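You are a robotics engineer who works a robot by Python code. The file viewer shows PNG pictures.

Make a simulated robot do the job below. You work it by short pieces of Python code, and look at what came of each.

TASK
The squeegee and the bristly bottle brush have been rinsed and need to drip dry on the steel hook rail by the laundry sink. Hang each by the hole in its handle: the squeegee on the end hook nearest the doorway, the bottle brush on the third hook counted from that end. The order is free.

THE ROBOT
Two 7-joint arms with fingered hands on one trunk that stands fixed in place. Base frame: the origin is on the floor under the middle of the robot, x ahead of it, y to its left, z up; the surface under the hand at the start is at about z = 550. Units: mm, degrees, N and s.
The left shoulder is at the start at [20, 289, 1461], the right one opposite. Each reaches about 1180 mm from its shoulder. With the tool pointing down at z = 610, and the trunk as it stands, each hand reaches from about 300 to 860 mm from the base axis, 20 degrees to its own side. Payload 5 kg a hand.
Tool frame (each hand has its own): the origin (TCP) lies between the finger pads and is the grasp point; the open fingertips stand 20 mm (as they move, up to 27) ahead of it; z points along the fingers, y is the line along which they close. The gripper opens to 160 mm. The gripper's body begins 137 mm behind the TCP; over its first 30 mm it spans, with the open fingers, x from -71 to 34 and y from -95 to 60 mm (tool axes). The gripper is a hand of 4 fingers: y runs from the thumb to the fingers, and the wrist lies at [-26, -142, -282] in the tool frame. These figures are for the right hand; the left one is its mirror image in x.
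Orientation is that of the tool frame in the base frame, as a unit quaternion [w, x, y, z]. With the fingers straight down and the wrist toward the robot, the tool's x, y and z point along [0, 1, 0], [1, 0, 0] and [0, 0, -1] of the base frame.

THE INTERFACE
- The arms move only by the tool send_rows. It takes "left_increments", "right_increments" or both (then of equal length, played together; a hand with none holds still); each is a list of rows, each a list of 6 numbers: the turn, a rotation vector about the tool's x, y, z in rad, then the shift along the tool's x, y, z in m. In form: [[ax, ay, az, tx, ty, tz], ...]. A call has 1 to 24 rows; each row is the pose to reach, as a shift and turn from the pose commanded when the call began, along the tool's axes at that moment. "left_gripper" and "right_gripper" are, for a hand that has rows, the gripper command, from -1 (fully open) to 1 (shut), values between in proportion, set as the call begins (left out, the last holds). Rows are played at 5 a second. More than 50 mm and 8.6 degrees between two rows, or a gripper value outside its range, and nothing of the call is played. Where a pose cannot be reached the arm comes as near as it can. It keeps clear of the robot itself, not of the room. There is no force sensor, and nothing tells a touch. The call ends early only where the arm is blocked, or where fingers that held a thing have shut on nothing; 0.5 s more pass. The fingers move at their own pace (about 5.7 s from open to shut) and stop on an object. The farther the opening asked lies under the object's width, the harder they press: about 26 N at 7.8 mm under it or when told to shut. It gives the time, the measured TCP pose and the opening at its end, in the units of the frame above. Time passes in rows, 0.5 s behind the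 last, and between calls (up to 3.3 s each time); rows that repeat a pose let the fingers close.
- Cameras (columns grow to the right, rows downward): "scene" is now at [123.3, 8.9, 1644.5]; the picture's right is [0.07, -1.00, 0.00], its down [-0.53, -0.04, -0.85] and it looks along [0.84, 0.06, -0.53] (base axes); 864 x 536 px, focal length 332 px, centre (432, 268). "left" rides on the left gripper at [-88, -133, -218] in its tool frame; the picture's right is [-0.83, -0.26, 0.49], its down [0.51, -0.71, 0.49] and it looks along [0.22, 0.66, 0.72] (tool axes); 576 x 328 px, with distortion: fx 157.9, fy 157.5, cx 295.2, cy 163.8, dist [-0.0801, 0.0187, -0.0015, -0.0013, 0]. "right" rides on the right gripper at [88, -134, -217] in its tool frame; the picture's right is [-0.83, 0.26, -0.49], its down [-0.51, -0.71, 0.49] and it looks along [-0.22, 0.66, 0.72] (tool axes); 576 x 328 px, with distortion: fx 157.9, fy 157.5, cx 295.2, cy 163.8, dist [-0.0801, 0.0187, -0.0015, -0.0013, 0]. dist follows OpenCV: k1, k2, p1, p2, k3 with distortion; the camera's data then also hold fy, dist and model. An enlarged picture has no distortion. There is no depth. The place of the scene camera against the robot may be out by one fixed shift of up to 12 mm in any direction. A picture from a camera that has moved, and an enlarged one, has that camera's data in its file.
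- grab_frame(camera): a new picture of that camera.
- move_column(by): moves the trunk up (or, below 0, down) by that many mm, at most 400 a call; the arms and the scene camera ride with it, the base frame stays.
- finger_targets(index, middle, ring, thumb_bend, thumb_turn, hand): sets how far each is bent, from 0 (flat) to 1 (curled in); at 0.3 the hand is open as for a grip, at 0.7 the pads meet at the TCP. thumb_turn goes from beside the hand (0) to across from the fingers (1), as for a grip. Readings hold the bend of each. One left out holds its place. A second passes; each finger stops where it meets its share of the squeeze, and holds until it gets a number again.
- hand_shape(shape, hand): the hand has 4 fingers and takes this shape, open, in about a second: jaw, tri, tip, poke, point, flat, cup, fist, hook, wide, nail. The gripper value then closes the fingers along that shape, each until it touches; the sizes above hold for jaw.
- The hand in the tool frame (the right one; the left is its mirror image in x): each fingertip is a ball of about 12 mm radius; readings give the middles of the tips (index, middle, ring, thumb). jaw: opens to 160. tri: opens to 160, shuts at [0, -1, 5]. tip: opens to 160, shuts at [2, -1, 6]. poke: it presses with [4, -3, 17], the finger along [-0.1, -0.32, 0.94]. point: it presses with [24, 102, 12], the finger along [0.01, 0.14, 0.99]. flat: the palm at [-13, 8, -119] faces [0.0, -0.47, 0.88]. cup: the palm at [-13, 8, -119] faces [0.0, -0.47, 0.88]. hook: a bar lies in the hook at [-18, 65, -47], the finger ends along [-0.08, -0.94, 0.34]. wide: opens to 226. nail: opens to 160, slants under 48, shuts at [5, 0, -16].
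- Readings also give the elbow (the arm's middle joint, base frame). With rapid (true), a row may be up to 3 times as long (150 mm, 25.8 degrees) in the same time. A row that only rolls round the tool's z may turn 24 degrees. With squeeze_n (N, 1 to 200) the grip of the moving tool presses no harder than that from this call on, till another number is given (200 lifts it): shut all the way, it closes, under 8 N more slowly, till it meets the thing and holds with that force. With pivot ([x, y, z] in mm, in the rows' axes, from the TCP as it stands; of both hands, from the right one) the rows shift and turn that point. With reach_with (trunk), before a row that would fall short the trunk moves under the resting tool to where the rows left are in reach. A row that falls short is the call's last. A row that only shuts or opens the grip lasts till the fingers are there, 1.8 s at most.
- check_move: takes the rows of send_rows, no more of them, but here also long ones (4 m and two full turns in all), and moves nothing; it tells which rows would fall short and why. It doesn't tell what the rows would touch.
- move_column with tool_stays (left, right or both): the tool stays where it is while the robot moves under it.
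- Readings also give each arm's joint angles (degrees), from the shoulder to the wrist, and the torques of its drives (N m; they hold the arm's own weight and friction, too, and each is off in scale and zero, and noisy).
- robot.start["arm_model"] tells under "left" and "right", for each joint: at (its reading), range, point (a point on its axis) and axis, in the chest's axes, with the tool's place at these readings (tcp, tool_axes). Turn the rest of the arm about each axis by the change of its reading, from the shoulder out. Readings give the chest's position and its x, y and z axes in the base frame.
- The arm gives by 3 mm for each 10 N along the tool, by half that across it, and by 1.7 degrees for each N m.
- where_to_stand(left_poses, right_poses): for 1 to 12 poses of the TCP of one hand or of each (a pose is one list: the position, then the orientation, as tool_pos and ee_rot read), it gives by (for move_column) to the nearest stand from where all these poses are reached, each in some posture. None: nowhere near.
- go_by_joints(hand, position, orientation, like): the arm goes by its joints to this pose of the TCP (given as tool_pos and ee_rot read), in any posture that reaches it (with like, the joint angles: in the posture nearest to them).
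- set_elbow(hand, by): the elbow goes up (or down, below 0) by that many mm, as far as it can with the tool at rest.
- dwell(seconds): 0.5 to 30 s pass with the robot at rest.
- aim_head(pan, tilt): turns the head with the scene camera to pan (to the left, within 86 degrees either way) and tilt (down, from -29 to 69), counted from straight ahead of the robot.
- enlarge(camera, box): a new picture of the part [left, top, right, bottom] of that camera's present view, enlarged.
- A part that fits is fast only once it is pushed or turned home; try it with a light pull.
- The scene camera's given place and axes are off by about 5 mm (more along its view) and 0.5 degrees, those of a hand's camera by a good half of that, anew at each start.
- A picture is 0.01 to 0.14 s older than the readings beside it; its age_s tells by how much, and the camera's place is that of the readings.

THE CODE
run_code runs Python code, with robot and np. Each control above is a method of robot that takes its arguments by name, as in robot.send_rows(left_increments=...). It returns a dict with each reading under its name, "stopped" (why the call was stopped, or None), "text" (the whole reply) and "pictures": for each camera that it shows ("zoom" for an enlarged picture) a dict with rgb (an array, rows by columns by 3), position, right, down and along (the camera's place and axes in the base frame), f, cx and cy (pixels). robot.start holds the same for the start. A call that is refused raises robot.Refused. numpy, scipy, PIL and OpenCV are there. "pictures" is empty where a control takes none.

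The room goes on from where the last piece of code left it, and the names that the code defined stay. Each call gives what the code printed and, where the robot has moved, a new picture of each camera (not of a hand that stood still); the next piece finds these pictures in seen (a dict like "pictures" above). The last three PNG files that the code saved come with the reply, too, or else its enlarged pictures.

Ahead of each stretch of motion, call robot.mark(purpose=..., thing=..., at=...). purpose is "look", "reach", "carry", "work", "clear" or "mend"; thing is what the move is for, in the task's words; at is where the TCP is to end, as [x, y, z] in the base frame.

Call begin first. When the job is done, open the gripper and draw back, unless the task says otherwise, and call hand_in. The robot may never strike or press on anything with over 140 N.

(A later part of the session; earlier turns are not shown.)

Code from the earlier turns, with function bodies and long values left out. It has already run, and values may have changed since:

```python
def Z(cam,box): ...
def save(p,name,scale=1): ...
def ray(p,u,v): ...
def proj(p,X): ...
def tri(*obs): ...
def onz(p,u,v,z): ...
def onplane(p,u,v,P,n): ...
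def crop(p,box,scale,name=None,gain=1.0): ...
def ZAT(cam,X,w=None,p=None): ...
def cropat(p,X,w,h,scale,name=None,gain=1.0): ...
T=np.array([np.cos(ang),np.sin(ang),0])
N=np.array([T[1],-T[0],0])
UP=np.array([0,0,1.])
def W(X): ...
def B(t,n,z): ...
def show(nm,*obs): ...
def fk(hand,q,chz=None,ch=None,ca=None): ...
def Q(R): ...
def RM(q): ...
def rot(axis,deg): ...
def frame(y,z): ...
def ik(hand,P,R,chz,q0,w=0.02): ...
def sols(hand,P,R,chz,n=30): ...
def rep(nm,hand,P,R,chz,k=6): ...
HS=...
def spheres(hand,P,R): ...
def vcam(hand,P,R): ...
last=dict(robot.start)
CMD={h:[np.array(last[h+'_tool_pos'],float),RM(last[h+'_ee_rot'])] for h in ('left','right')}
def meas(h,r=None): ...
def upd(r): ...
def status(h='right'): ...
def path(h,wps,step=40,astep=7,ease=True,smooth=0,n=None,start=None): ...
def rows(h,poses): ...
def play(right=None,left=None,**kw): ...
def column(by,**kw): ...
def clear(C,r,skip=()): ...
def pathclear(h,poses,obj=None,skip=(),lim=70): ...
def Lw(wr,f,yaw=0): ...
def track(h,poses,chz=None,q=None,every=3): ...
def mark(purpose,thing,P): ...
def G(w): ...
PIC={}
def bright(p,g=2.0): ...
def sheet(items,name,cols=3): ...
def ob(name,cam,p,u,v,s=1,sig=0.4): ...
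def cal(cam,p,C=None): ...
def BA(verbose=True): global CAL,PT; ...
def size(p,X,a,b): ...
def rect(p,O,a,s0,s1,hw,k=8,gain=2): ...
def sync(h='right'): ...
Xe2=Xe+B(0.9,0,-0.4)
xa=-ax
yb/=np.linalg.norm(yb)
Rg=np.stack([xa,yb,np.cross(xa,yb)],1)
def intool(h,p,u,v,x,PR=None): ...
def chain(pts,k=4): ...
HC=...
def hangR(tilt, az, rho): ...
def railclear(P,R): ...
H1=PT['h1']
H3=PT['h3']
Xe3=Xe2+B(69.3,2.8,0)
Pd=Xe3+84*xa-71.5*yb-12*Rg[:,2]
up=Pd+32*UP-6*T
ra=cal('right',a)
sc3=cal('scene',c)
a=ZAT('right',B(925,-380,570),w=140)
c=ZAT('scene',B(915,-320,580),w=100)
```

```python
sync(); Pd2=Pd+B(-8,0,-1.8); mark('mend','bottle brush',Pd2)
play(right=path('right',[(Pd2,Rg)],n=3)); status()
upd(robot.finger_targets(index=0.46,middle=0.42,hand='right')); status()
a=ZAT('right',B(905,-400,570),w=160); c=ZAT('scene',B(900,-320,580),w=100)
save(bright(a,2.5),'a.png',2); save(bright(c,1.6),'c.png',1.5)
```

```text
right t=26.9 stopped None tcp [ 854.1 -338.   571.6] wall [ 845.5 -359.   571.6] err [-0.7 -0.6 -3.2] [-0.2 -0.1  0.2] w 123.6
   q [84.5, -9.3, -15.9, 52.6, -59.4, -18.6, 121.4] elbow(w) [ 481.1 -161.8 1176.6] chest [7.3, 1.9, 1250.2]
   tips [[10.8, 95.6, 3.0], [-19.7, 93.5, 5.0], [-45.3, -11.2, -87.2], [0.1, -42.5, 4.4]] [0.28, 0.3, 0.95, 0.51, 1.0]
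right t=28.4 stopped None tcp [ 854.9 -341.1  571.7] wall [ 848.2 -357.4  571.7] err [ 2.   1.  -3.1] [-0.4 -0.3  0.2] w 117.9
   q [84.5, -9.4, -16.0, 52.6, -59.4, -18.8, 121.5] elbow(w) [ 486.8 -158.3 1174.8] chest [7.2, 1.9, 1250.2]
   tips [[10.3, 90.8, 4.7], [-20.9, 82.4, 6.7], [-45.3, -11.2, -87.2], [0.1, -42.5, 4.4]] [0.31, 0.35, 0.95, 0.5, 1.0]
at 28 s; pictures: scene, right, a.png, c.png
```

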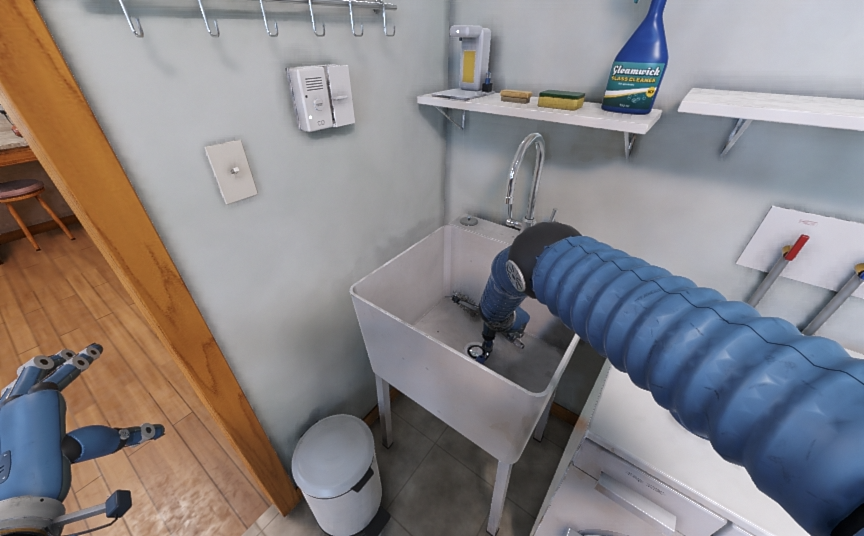

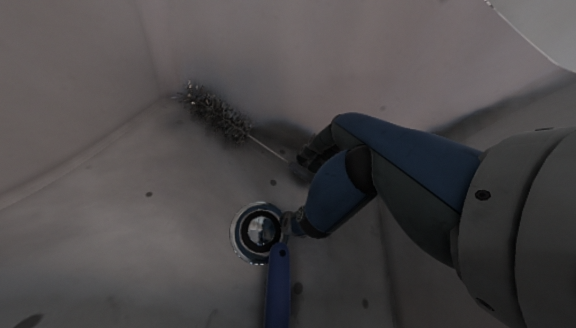

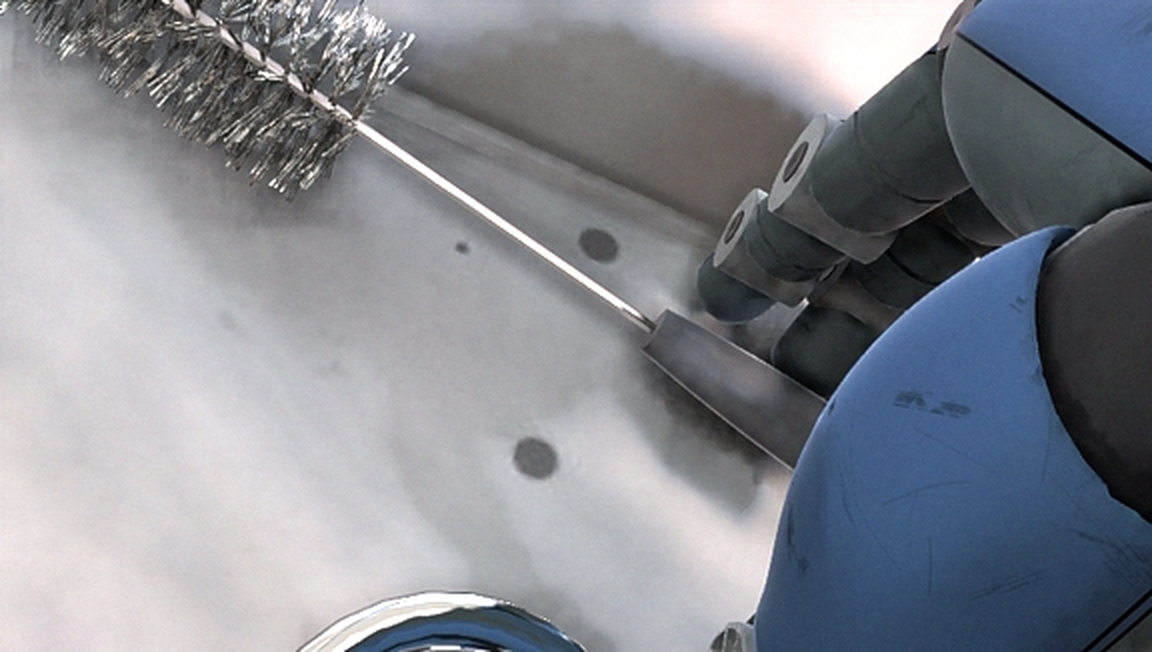

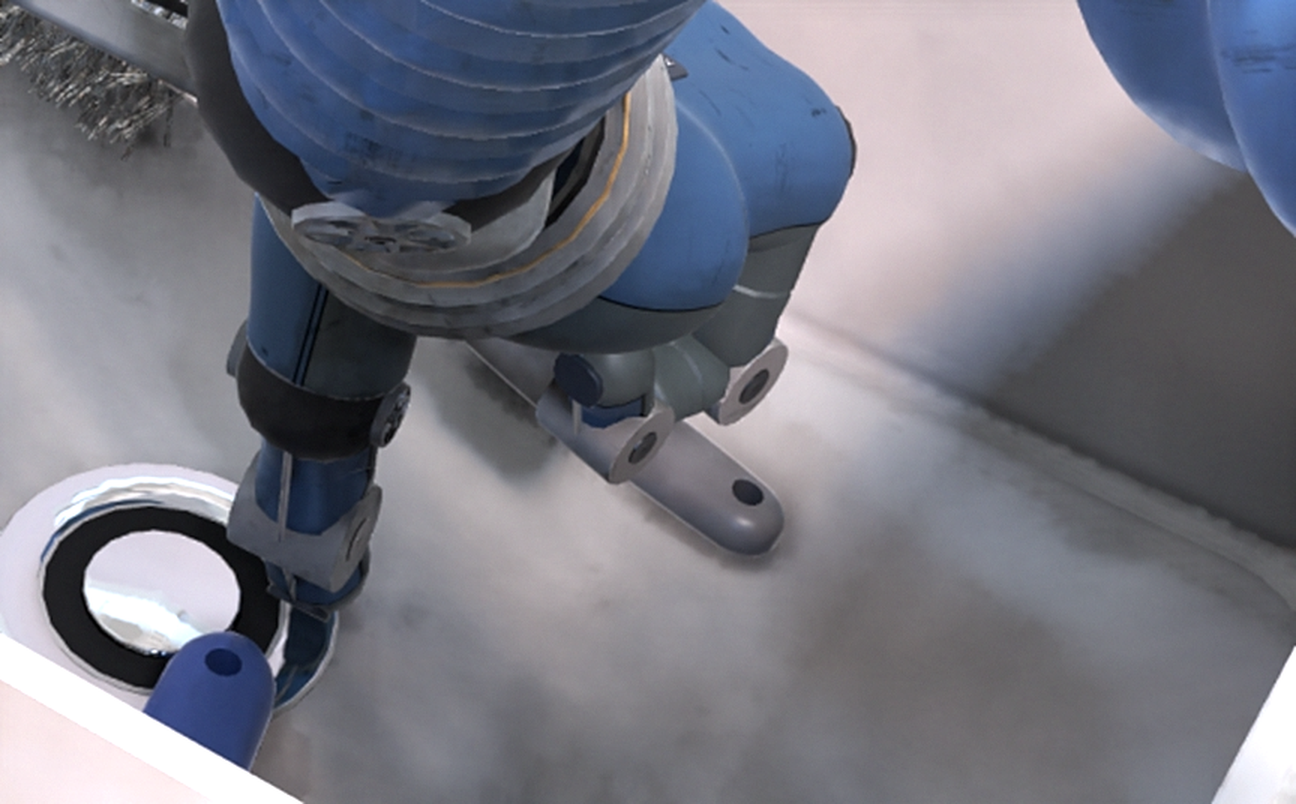

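```python
play(right=path('right',[(CMD['right'][0]+B(-2,0,3.5),Rg)],n=2)); status()
upd(robot.finger_targets(index=0.56,middle=0.5,hand='right')); status()
a=ZAT('right',B(895,-400,570),w=160); c=ZAT('scene',B(885,-320,580),w=100)
save(bright(a,2.5),'a.png',2); save(bright(c,1.6),'c.png',1.5)
```

```text
right t=29.4 stopped None tcp [ 851.4 -339.6  574.2] wall [ 844.7 -356.   574.2] err [ 0.5  2.4 -4.1] [-0.1 -0.2  0.2] w 105.7
   q [85.1, -9.6, -16.1, 53.6, -59.3, -18.2, 121.7] elbow(w) [ 483.4 -162.9 1178.5] chest [7.4, 1.9, 1250.2]
   tips [[10.8, 78.2, 7.2], [-19.8, 77.7, 7.2], [-45.3, -11.2, -87.2], [0.1, -42.5, 4.4]] [0.37, 0.37, 0.95, 0.5, 1.0]
right t=30.8 stopped None tcp [ 851.6 -339.6  574.4] wall [ 844.8 -356.1  574.4] err [ 0.6  2.2 -3.9] [-0.1 -0.2  0.2] w 68.1
   q [85.1, -9.6, -15.9, 53.6, -59.3, -18.3, 121.6] elbow(w) [ 483.4 -162.9 1178.5] chest [7.4, 1.9, 1250.2]
   tips [[11.2, 40.5, 6.7], [-19.8, 53.5, 5.9], [-45.3, -11.2, -87.2], [0.1, -42.5, 4.4]] [0.56, 0.5, 0.95, 0.55, 1.0]
at 31 s; pictures: scene, right, a.png, c.png
```

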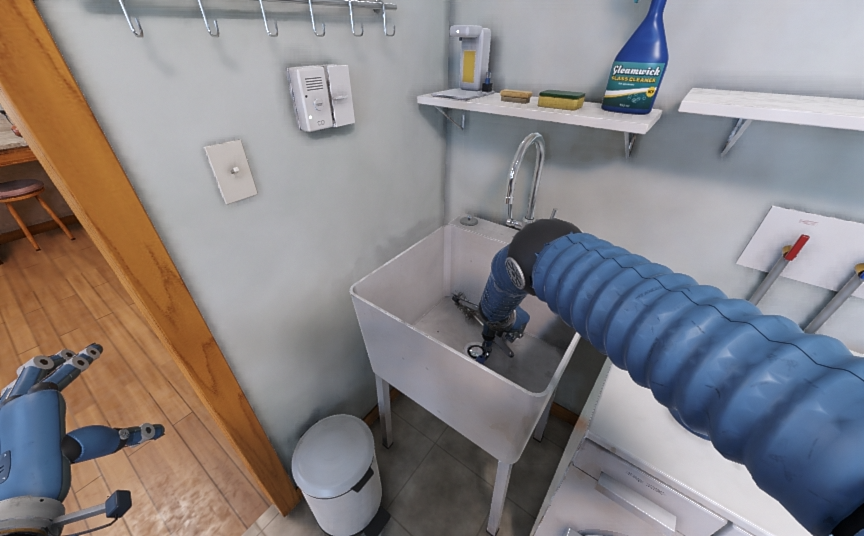

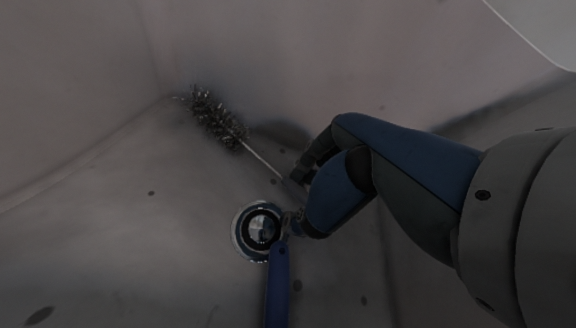

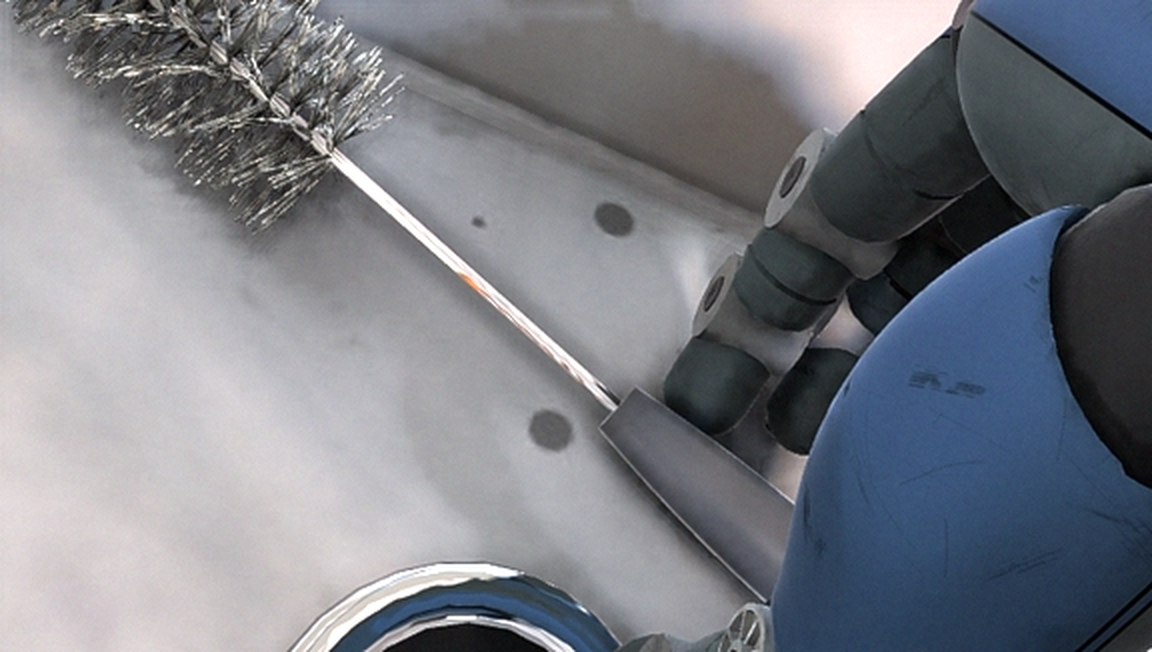

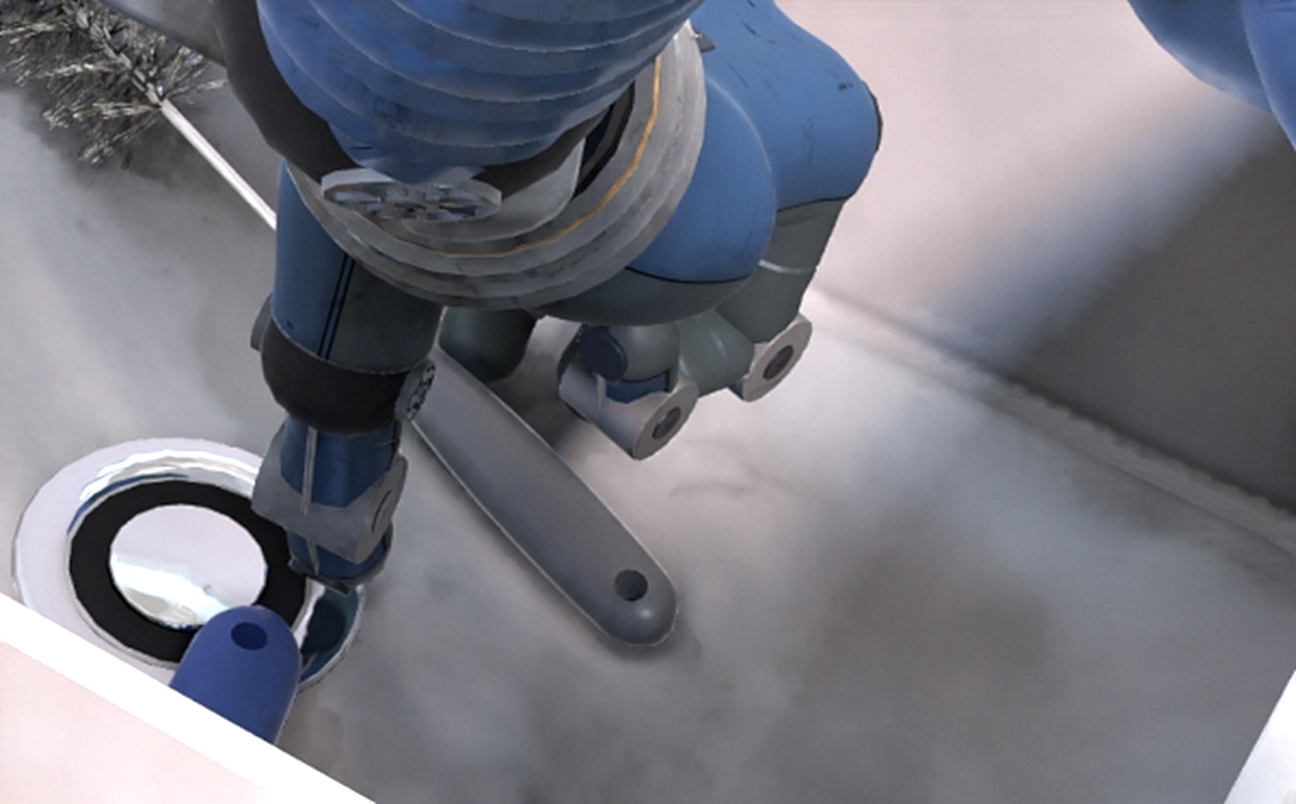

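```python
ra=cal('right',a); sc3=cal('scene',c)
Xn=onz(ra,616/2,407/2,568); Xb2,e=tri((ra,333/2,153/2),(sc3,163/1.5,103/1.5)); print('neck',W(Xn),'brist',W(Xb2),e,W(onz(ra,333/2,153/2,577.2)))
Xb2=onz(ra,333/2,153/2,577.2)
xa=(Xb2-Xn)/np.linalg.norm(Xb2-Xn); Xe4=Xn-111*xa; print(W(xa*100),W(Xe4),'hole',W(onz(sc3,630/1.5,585/1.5,564.3)))
sheet([rect(p,Xe4,xa,-10,130,16,gain=g) for p,g in ((ra,3),(sc3,1.8))],'a.png',1);
```

```text
neck [ 874.4 -385.9  568. ] brist [ 908.5 -476.3  575.7] [1.2 1.2] [ 908.8 -475.8  577.2]
[ 35.6 -93.    9.5] [ 834.9 -282.7  557.4] hole [ 835.6 -295.3  564.3]
view [ 56.7  13.4 -81.3] lat [-74.3 -34.3 -57.4]
view [ 55.5  12.8 -82.2] lat [-75.2 -34.5 -56.1]
at 31 s; pictures: a.png
```

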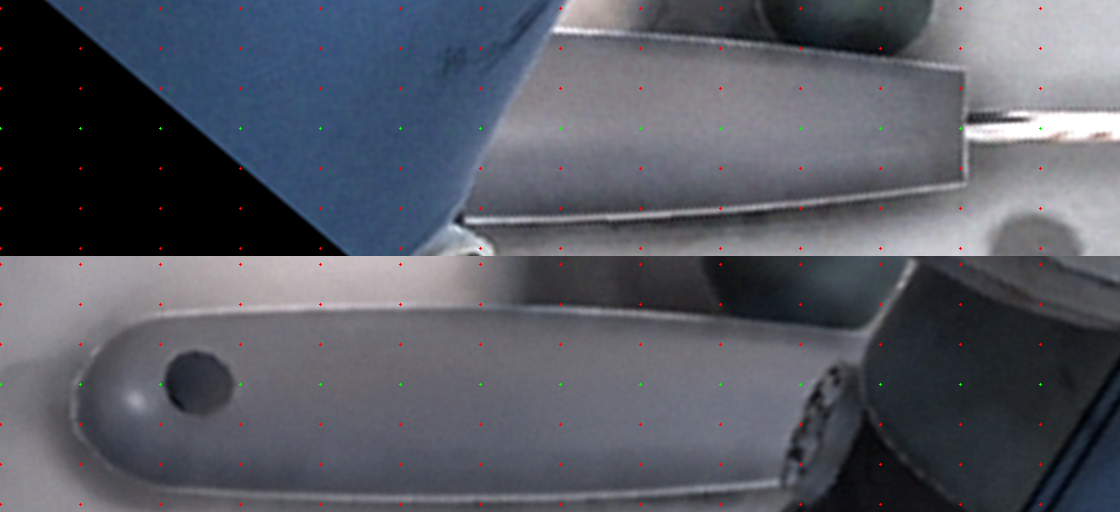

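```python
yb=np.cross(-UP,xa); yb/=np.linalg.norm(yb); Rg0=np.stack([xa,yb,np.cross(xa,yb)],1)
Rg=Rg0@rot([1,0,0],-5); print(W(Rg[:,1]*100))
Pg=Xe4+83*xa-5.5*Rg[:,2]+1.0*Rg[:,1]; print(W(Pg))
mark('reach','bottle brush',Pg); sync()
play(right=path('right',[(Pg+1*UP,Rg)],n=5),right_gripper=G(54)); status()
a=ZAT('right',B(885,-400,570),w=160); c=ZAT('scene',B(865,-330,580),w=100)
save(bright(a,2.5),'a.png',2); save(bright(c,1.6),'c.png',1.5)
```

```text
[92.8 36.4  8.7]
[ 864.7 -359.2  570.9]
right t=32.3 stopped None tcp [ 868.2 -350.4  573.4] wall [ 864.2 -360.1  573.4] err [-0.5 -0.9  1.5] [ 0.4  0.2 -0. ] w 54.3
   q [78.6, -8.9, -12.8, 38.0, -51.7, -37.5, 121.6] elbow(w) [ 480.9 -152.4 1130.2] chest [6.2, 4.4, 1250.2]
   tips [[15.0, 39.2, 6.6], [-15.8, 39.9, 6.9], [-45.3, -11.2, -87.2], [-0.8, -41.0, 5.4]] [0.56, 0.56, 0.95, 0.56, 1.0]
at 32 s; pictures: scene, right, a.png, c.png
```

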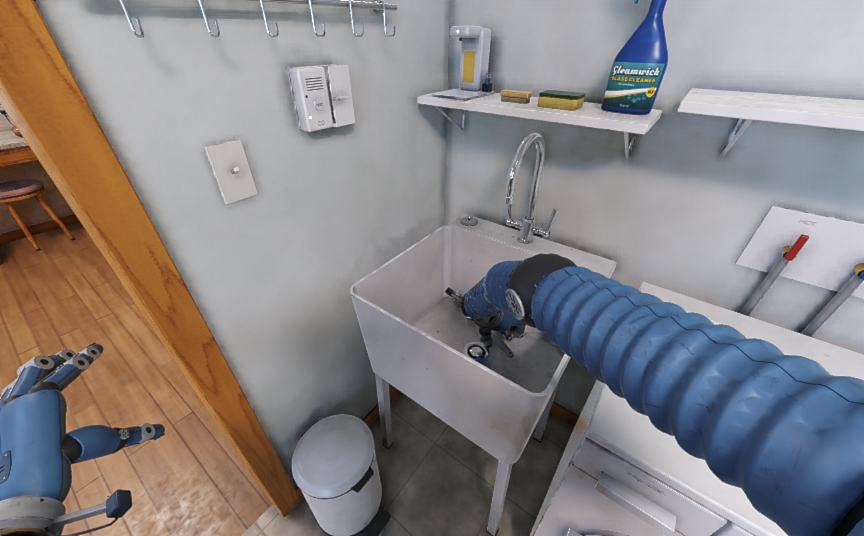

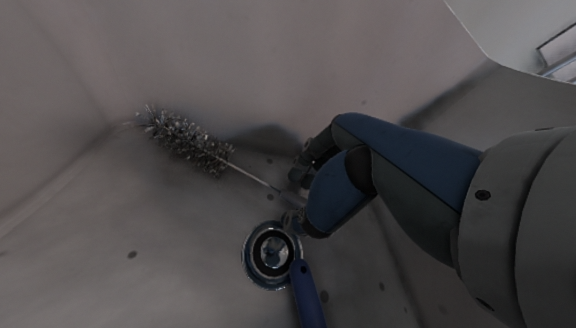

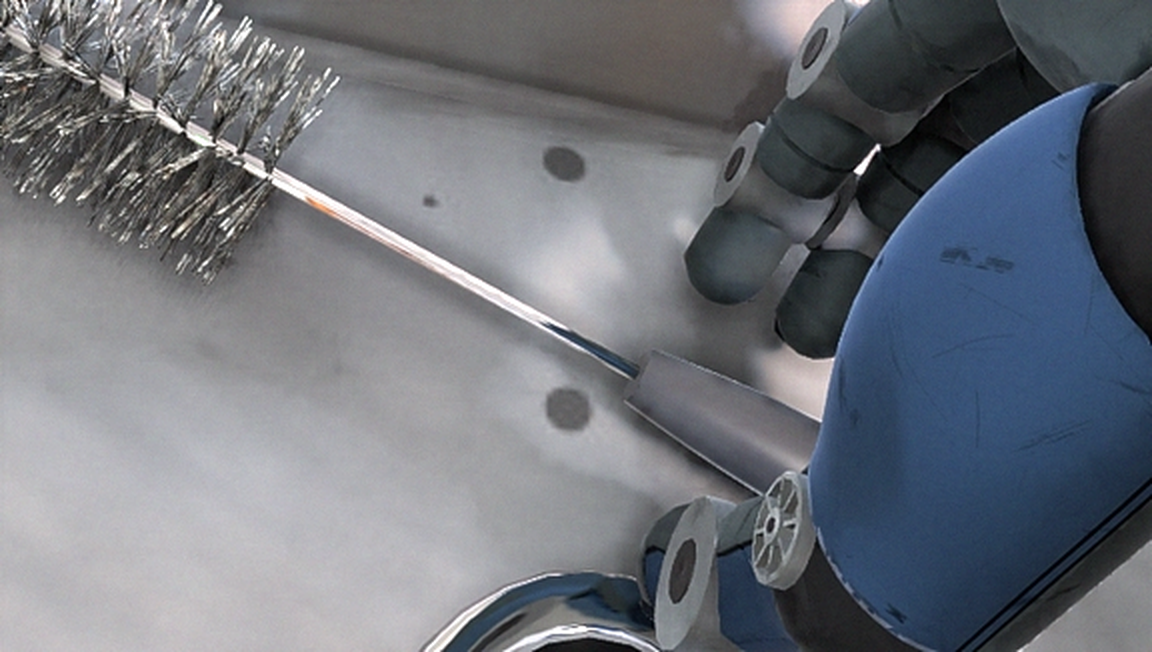

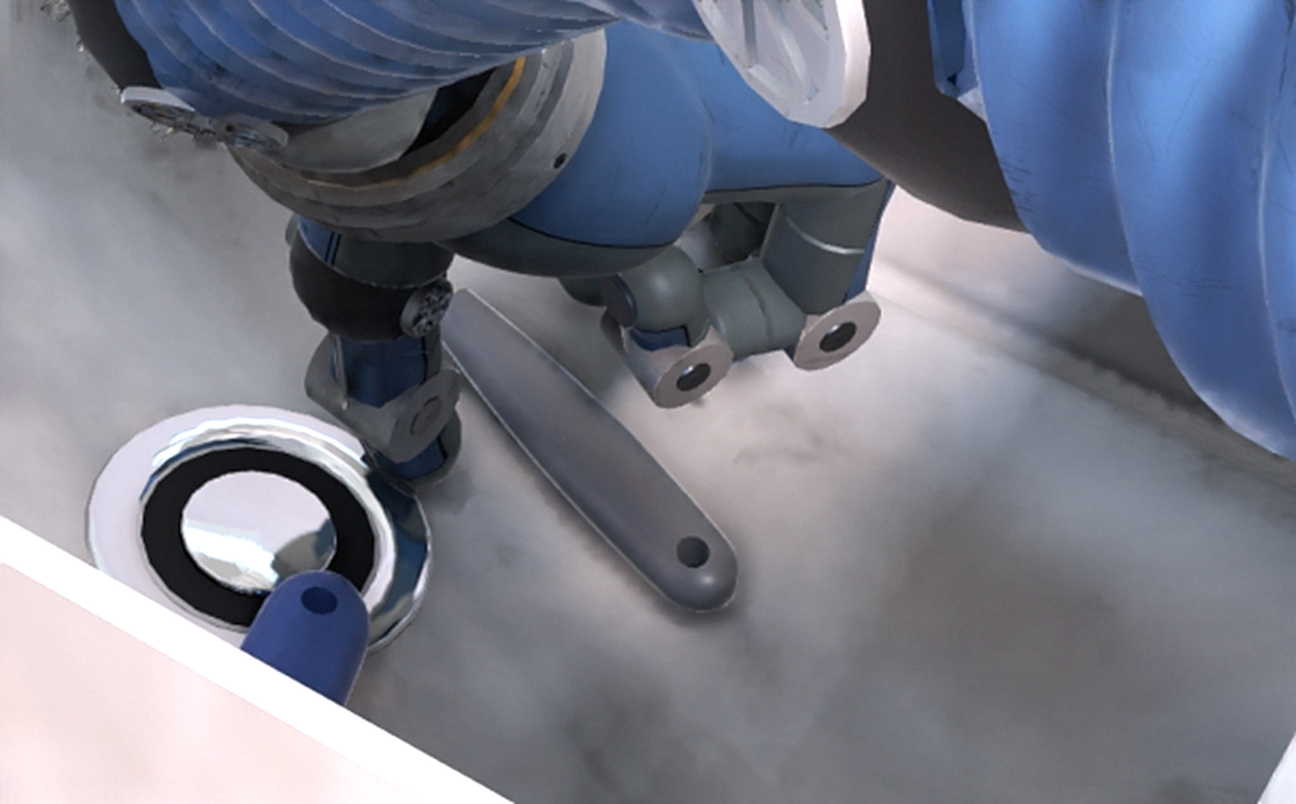

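```python
sc4=cal('scene',c)
for nm,uv,x in [('r DIP',(693,375),-59),('r PIP',(838,336),-61),('th IP',(425,413),-14)]:
    print(nm,intool('right',sc4,uv[0]/1.5,uv[1]/1.5,x),intool('right',sc4,uv[0]/1.5,uv[1]/1.5,x-8))
P,R=CMD['right']; 
play(right=[(P-1.2*UP,R),(P-2.3*UP,R)]+[(P-2.3*UP,R)]*7,right_gripper=1); status()
a=ZAT('right',B(885,-400,570),w=160); c=ZAT('scene',B(865,-330,580),w=100)
save(bright(a,2.5),'a.png',2); save(bright(c,1.6),'c.png',1.5)
```

```text
r DIP [-59.   -5.3 -62. ] [-67.  -16.1 -79.7]
r PIP [-61.   46.9 -41.5] [-69.   35.  -59.8]
th IP [-14.  -49.8 -26.1] [-22.  -58.7 -42.7]
right t=34.7 stopped None tcp [ 869.4 -349.3  572.5] wall [ 864.3 -361.7  572.5] err [-0.4 -2.6  2.9] [0.4 0.5 0.1] w 14.2
   q [78.2, -8.8, -12.7, 37.3, -51.6, -37.6, 121.6] elbow(w) [ 479.4 -151.5 1129.7] chest [6.2, 4.6, 1250.2]
   tips [[15.0, 15.0, 5.5], [-15.9, 18.1, 6.0], [-45.0, -11.3, -90.8], [-0.1, -23.8, 4.2]] [0.69, 0.67, 0.97, 0.65, 1.0]
at 35 s; pictures: scene, right, a.png, c.png
```

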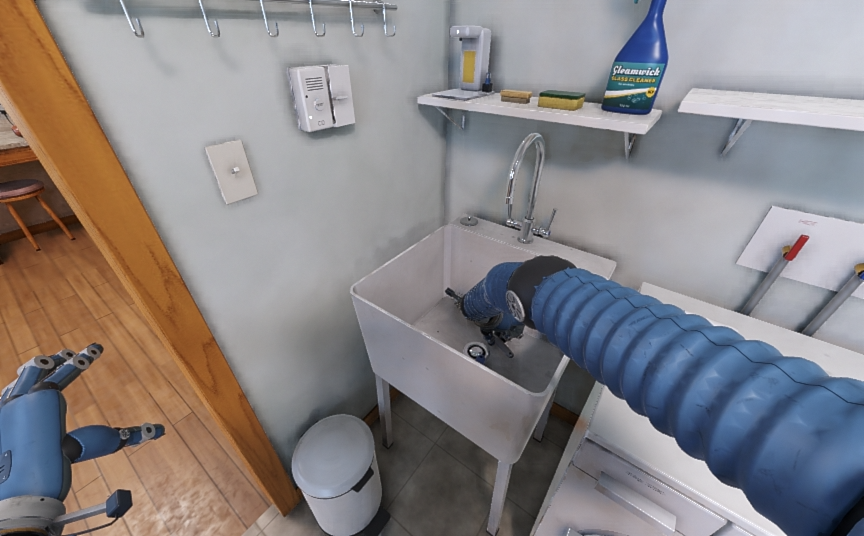

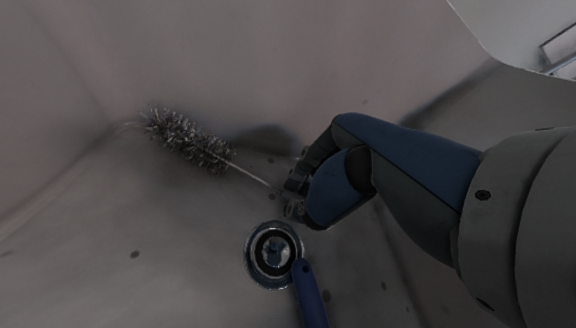

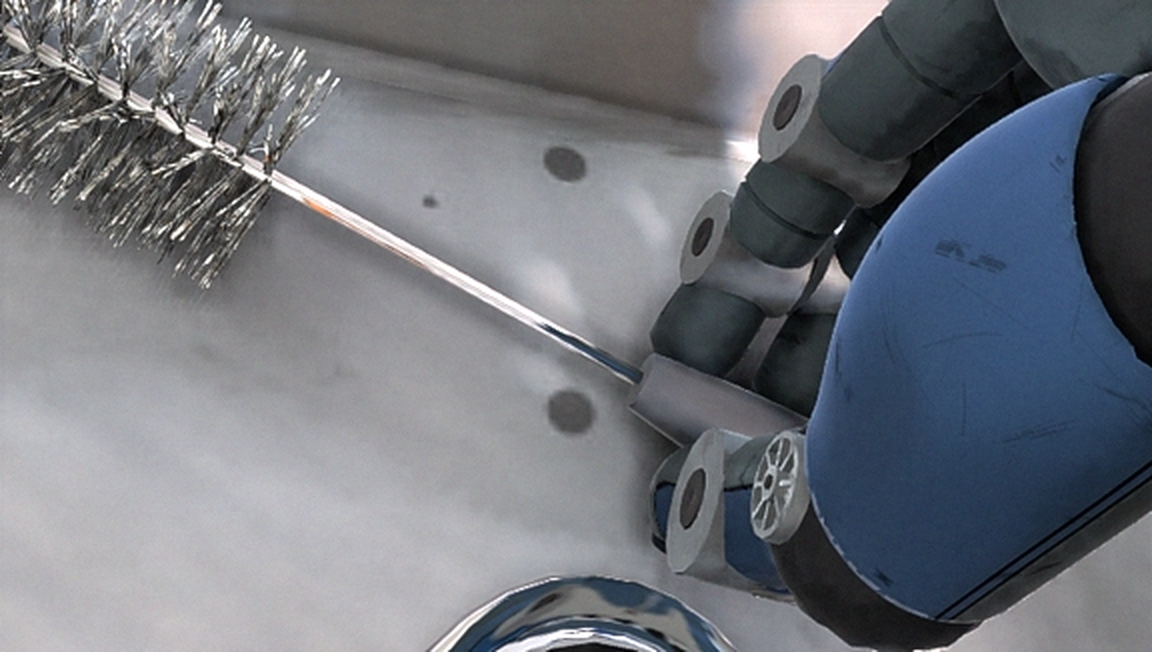

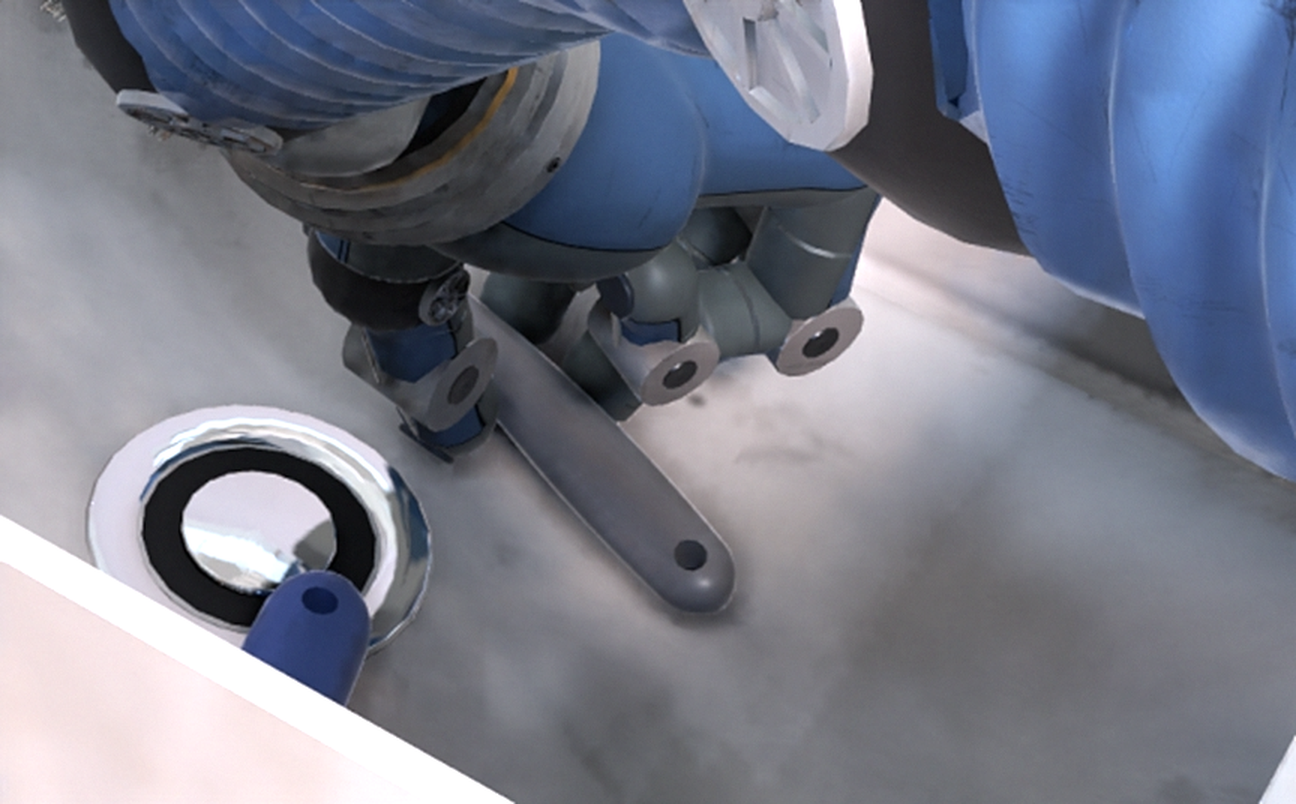

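```python
BRUSH=np.concatenate([chain([[-75,-4,7,11],[25,-4,7,9]],5),chain([[30,-4,7,2],[120,-4,7,2]],3),chain([[140,-4,7,30],[225,-4,7,30]],4)])
HS_open=HS.copy()
def spheres(hand,P,R):
    s=(HS_open if hand=='left' else HC).copy()
    if hand=='left': s[:,0]*=-1
    return P+s[:,:3]@R.T, s[:,3]
sync(); P,R=CMD['right']
Rup=frame(T*np.cos(np.radians(25))-N*np.sin(np.radians(25)),-UP)
pr=path('right',[(P+B(-6,2,30),R)],step=10,ease=False)
pr+=path('right',[(B(780,-350,760),rot(UP,15)@R),(B(680,-340,960),Rup)],start=pr[-1],smooth=2,step=35)
pathclear('right',pr,BRUSH); track('right',pr)
txt=robot.check_move(right_increments=rows('right',pr))['text']; print(txt)
if txt.startswith('every row'):
    mark('carry','bottle brush',H3+B(0,-10,-90))
    play(right=pr); status()
    P,R=meas('right')
    a=ZAT('right',P+R@np.array([60,0,5]),w=160); c=ZAT('scene',P+R@np.array([-20,0,0]),w=100)
    save(bright(a,1.5),'a.png',2); save(bright(c,1.3),'c.png',1.5)
```

```text
right 18 {('hand', 'sinkB'): (17, 0), ('obj', 'sinkF'): (59, 16), ('obj', 'sinkL'): (37, 8), ('obj', 'sinkB'): (-8, 0)}
0 [ 78.  -9. -12.  37. -51. -38. 121.] 0.0 elb [ 479. -152. 1128.]
3 [ 83. -10. -13.  44. -52. -36. 123.] 0.0 elb [ 476. -164. 1162.]
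6 [ 94. -17. -17.  64. -56. -25. 130.] 0.0 elb [ 444. -196. 1250.]
9 [108. -22. -16.  84. -73. -15. 142.] 0.1 elb [ 396. -208. 1352.]
12 [123. -21. -10.  97. -99. -10. 153.] 0.1 elb [ 371. -180. 1450.]
15 [ 136.  -20.   -6.  106. -110.   -4.  148.] 0.0 elb [ 341. -136. 1532.]
17 [ 140.  -20.   -7.  108. -112.    1.  145.] 0.0 elb [ 321. -125. 1552.]
every row is in reach
right fingertips at the last pose, as now bent (base frame): [[741.0, -223.0, 951.0], [734.0, -254.0, 951.0], [697.0, -271.0, 1049.0], [699.0, -225.0, 953.0]]
right t=39.9 stopped None tcp [ 720.1 -232.   957.4] wall [ 675.6 -340.4  957.4] err [-4.4 -0.4 -2.6] [ 0.1 -0.3 -0.2] w 13.4
   q [141.2, -6.5, 5.2, 108.7, -95.6, -15.0, 119.4] elbow(w) [ 398.2  -60.2 1572.4] chest [5.8, 3.5, 1249.5]
   tips [[15.0, 15.0, 5.5], [-15.4, 16.8, 6.2], [-46.3, -6.9, -103.9], [0.3, -23.7, 5.1]] [0.69, 0.67, 1.0, 0.65, 1.0]
at 40 s; pictures: scene, right, a.png, c.png
```

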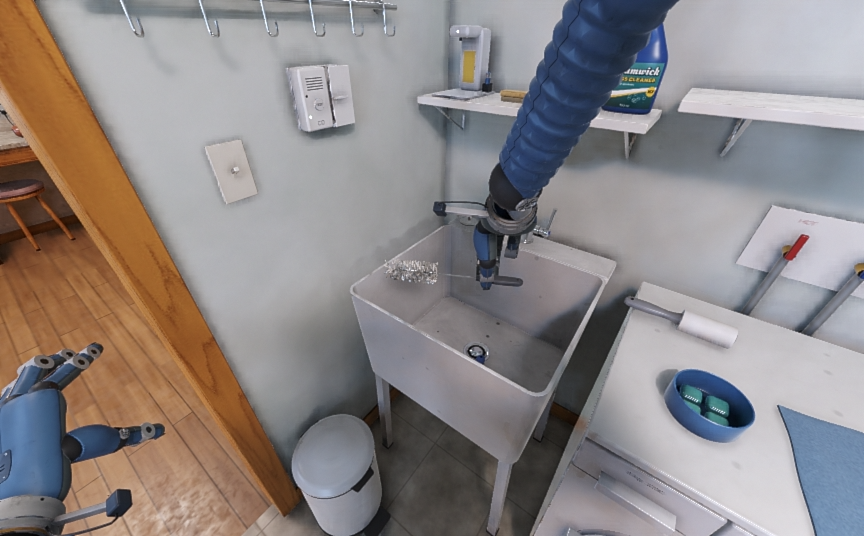

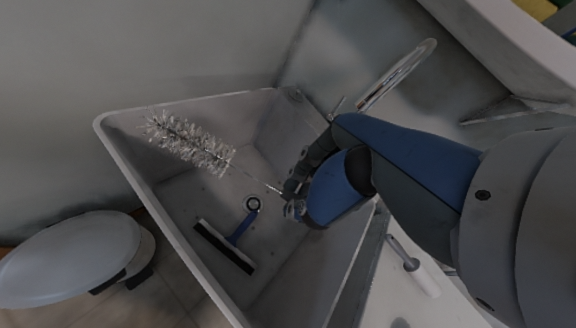

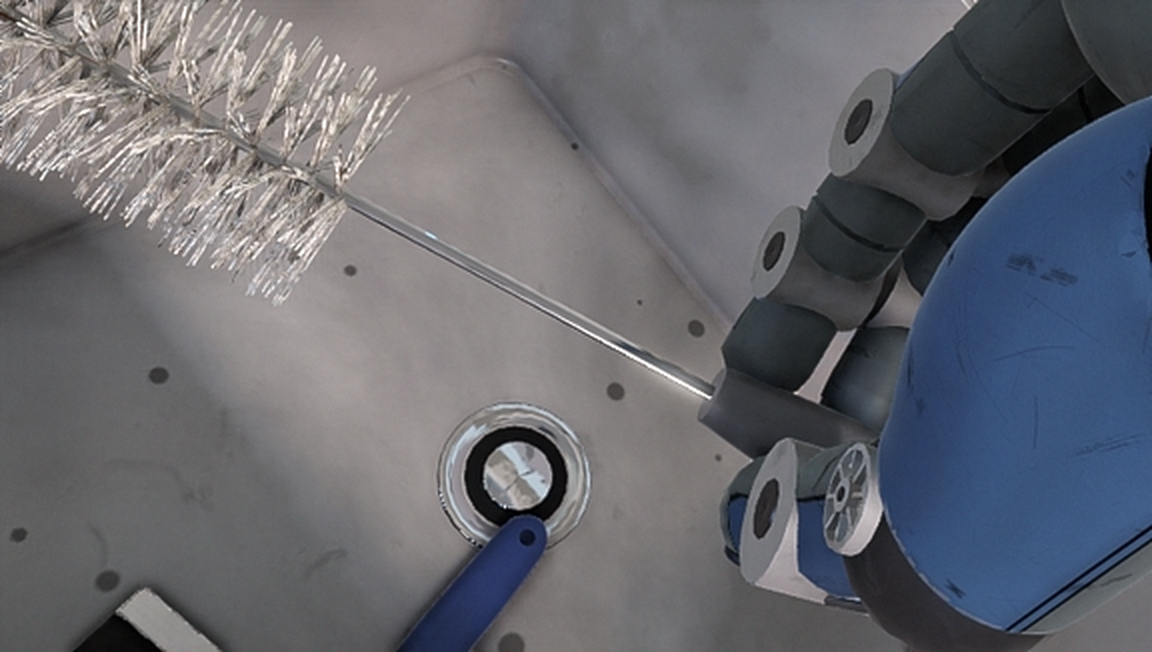

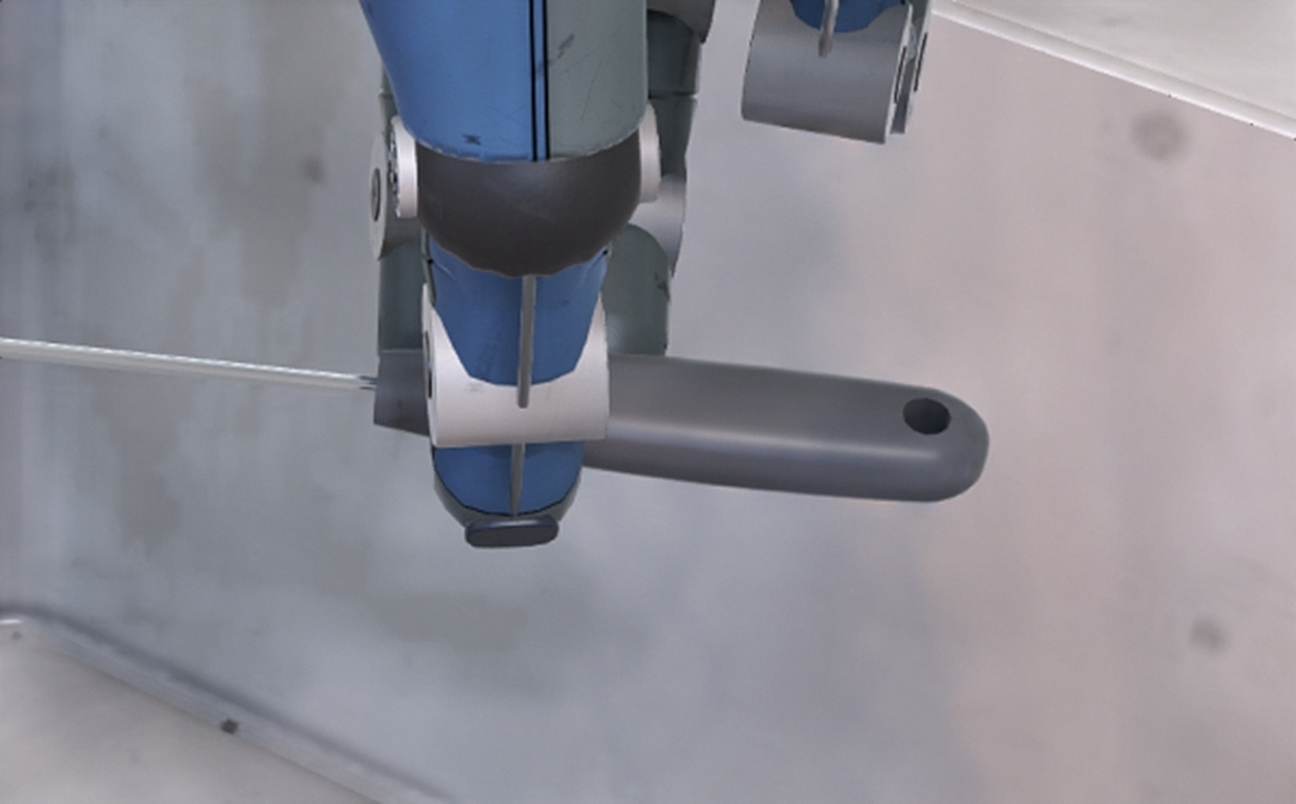

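```python
def totool(p,PR=None):
    P,R=PR or meas('right'); q=dict(p); q['position']=R.T@(p['position']-P)
    for k in ('right','down','along'): q[k]=R.T@p[k]
    return q
tA=totool(cal('right',a)); tC=totool(cal('scene',c))
print('neck',tri((tA,711/2,394/2),(tC,377/1.5,385/1.5)))
print('hole',onplane(tC,927/1.5,416/1.5,[0,-6,0],np.array([0,1.,0])))
HOLE=np.array([-72,-4,7.]); RHO=-13
def hangP(X,R): return (X-R@HOLE,R)
Rh=hangR(12,26,RHO); pre=hangP(H3+B(-12,32,30),Rh)
sync(); P,R=CMD['right']; st=(P+350*UP,R)
pr=path('right',[(B(560,-480,1430),rot(UP,80)@R),pre],start=st,smooth=3,astep=7.5)
pathclear('right',pr,BRUSH); q=track('right',pr,chz=1600)
print('--'); q=track('right',[hangP(H3+B(0,0,-8),hangR(t_,26*(1-max(0,t_-12)/78),RHO)) for t_ in range(12,90,6)],chz=1600,q=q,every=2)
```

```text
neck (array([25.2, -1.6,  7.6]), array([0.1, 0.1]))
hole [-73.1  -6.   -2.9]
right 20 {('hand', 'rail'): (36, 19), ('hand', 'hook2'): (38, 19), ('hand', 'hook3'): (59, 16), ('obj', 'rail'): (44, 19), ('obj', 'hook3'): (28, 19)}
0 [141.  -6.   5. 108. -96. -14. 117.] 0.0 elb [ 399.  -63. 1923.]
3 [ 143.   -5.    6.  107. -104.   -3.  109.] 0.0 elb [ 397.  -46. 1937.]
6 [ 144.   -7.    4.  102. -114.   13.  103.] 0.0 elb [ 385.  -49. 1941.]
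9 [ 143.   -7.    4.   93. -124.   29.   98.] 0.0 elb [ 389.  -56. 1933.]
12 [ 140.   -9.    7.   82. -133.   42.   92.] 0.0 elb [ 390.  -79. 1914.]
15 [ 135.  -13.   10.   69. -139.   54.   85.] 0.0 elb [ 378. -117. 1885.]
18 [ 129.  -18.   12.   53. -145.   65.   80.] 0.0 elb [ 362. -157. 1844.]
19 [ 129.  -19.   12.   51. -146.   67.   79.] 0.0 elb [ 360. -163. 1837.]
--
0 [ 120.  -20.   10.   39. -148.   69.   81.] 0.0 elb [ 375. -190. 1777.]
2 [ 126.  -14.   18.   60. -143.   51.   62.] 0.0 elb [ 397. -150. 1830.]
4 [ 126.   -5.   27.   72. -141.   37.   43.] 0.0 elb [ 449. -111. 1838.]
6 [ 120.    6.   39.   80. -141.   24.   23.] 0.0 elb [ 522.  -70. 1802.]
8 [ 108.   17.   53.   84. -145.   15.    3.] 0.0 elb [ 589.  -30. 1718.]
10 [  93.   23.   70.   84. -151.   11.  -14.] 0.0 elb [ 623.   -1. 1611.]
12 [  78.   25.   84.   82. -157.   13.  -30.] 0.0 elb [ 619.   13. 1511.]
at 40 s; pictures: none, as the robot has not moved
```

```python
HOLE=np.array([-73,-4,5.5])
Rh=hangR(12,28,RHO); pre=hangP(H3+B(-14,32,28),Rh)
mark('carry','bottle brush',pre[0])
column(350); status(); sync(); P,R=CMD['right']
PIC['l1600_h1']=ZAT('left',H1); PIC['l1600_h3']=ZAT('left',H3); PIC['s1600_h1']=ZAT('scene',H1); PIC['s1600_h3']=ZAT('scene',H3)
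PIC['r1600']=robot.grab_frame(camera='right')['pictures']['right']
pr=path('right',[(B(560,-480,1430),rot(UP,80)@R),pre],smooth=3,astep=7.5)
pathclear('right',pr,BRUSH)
txt=robot.check_move(right_increments=rows('right',pr))['text']; print(txt)
if txt.startswith('every row'):
    play(right=pr); status()
    l=ZAT('left',H3+B(0,15,10)); c=ZAT('scene',H3+B(0,15,10),w=100)
    save(l,'a.png',2); save(c,'c.png',1.5)
```

```text
right t=44.8 stopped None tcp [ 721.6 -231.  1307.2] wall [ 676.  -342.2 1307.2] err [ 0.4 -1.8  0.6] [0. 0. 0.] w 13.4
   q [141.3, -6.8, 5.0, 108.9, -95.9, -14.7, 119.9] elbow(w) [ 393.4  -62.7 1926.9] chest [7.7, 3.5, 1598.7]
   tips [[15.0, 15.0, 5.5], [-15.4, 16.8, 6.2], [-46.3, -6.9, -103.9], [0.3, -23.7, 5.1]] [0.69, 0.67, 1.0, 0.65, 1.0]
right 19 {('hand', 'rail'): (34, 18), ('hand', 'hook2'): (34, 18), ('hand', 'hook3'): (57, 15), ('obj', 'rail'): (45, 18), ('obj', 'hook3'): (27, 18)}
every row is in reach
right fingertips at the last pose, as now bent (base frame): [[725.0, 133.0, 1452.0], [753.0, 143.0, 1457.0], [764.0, 137.0, 1573.0], [749.0, 100.0, 1461.0]]
right t=49.3 stopped None tcp [ 743.3  125.3 1462. ] wall [ 441.3 -611.1 1462. ] err [ 0.2 -1.8 -0.7] [ 0.1 -0.2  0. ] w 13.8
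   q [131.2, -18.5, 12.7, 55.9, -145.2, 63.2, 79.2] elbow(w) [ 353.5 -152.3 1852.1] chest [8.8, 7.0, 1599.1]
   tips [[15.0, 15.0, 5.5], [-16.2, 16.2, 6.0], [-46.3, -6.9, -103.9], [0.3, -23.7, 5.1]] [0.69, 0.68, 1.0, 0.65, 1.0]
at 49 s; pictures: scene, right, left, a.png, c.png
```

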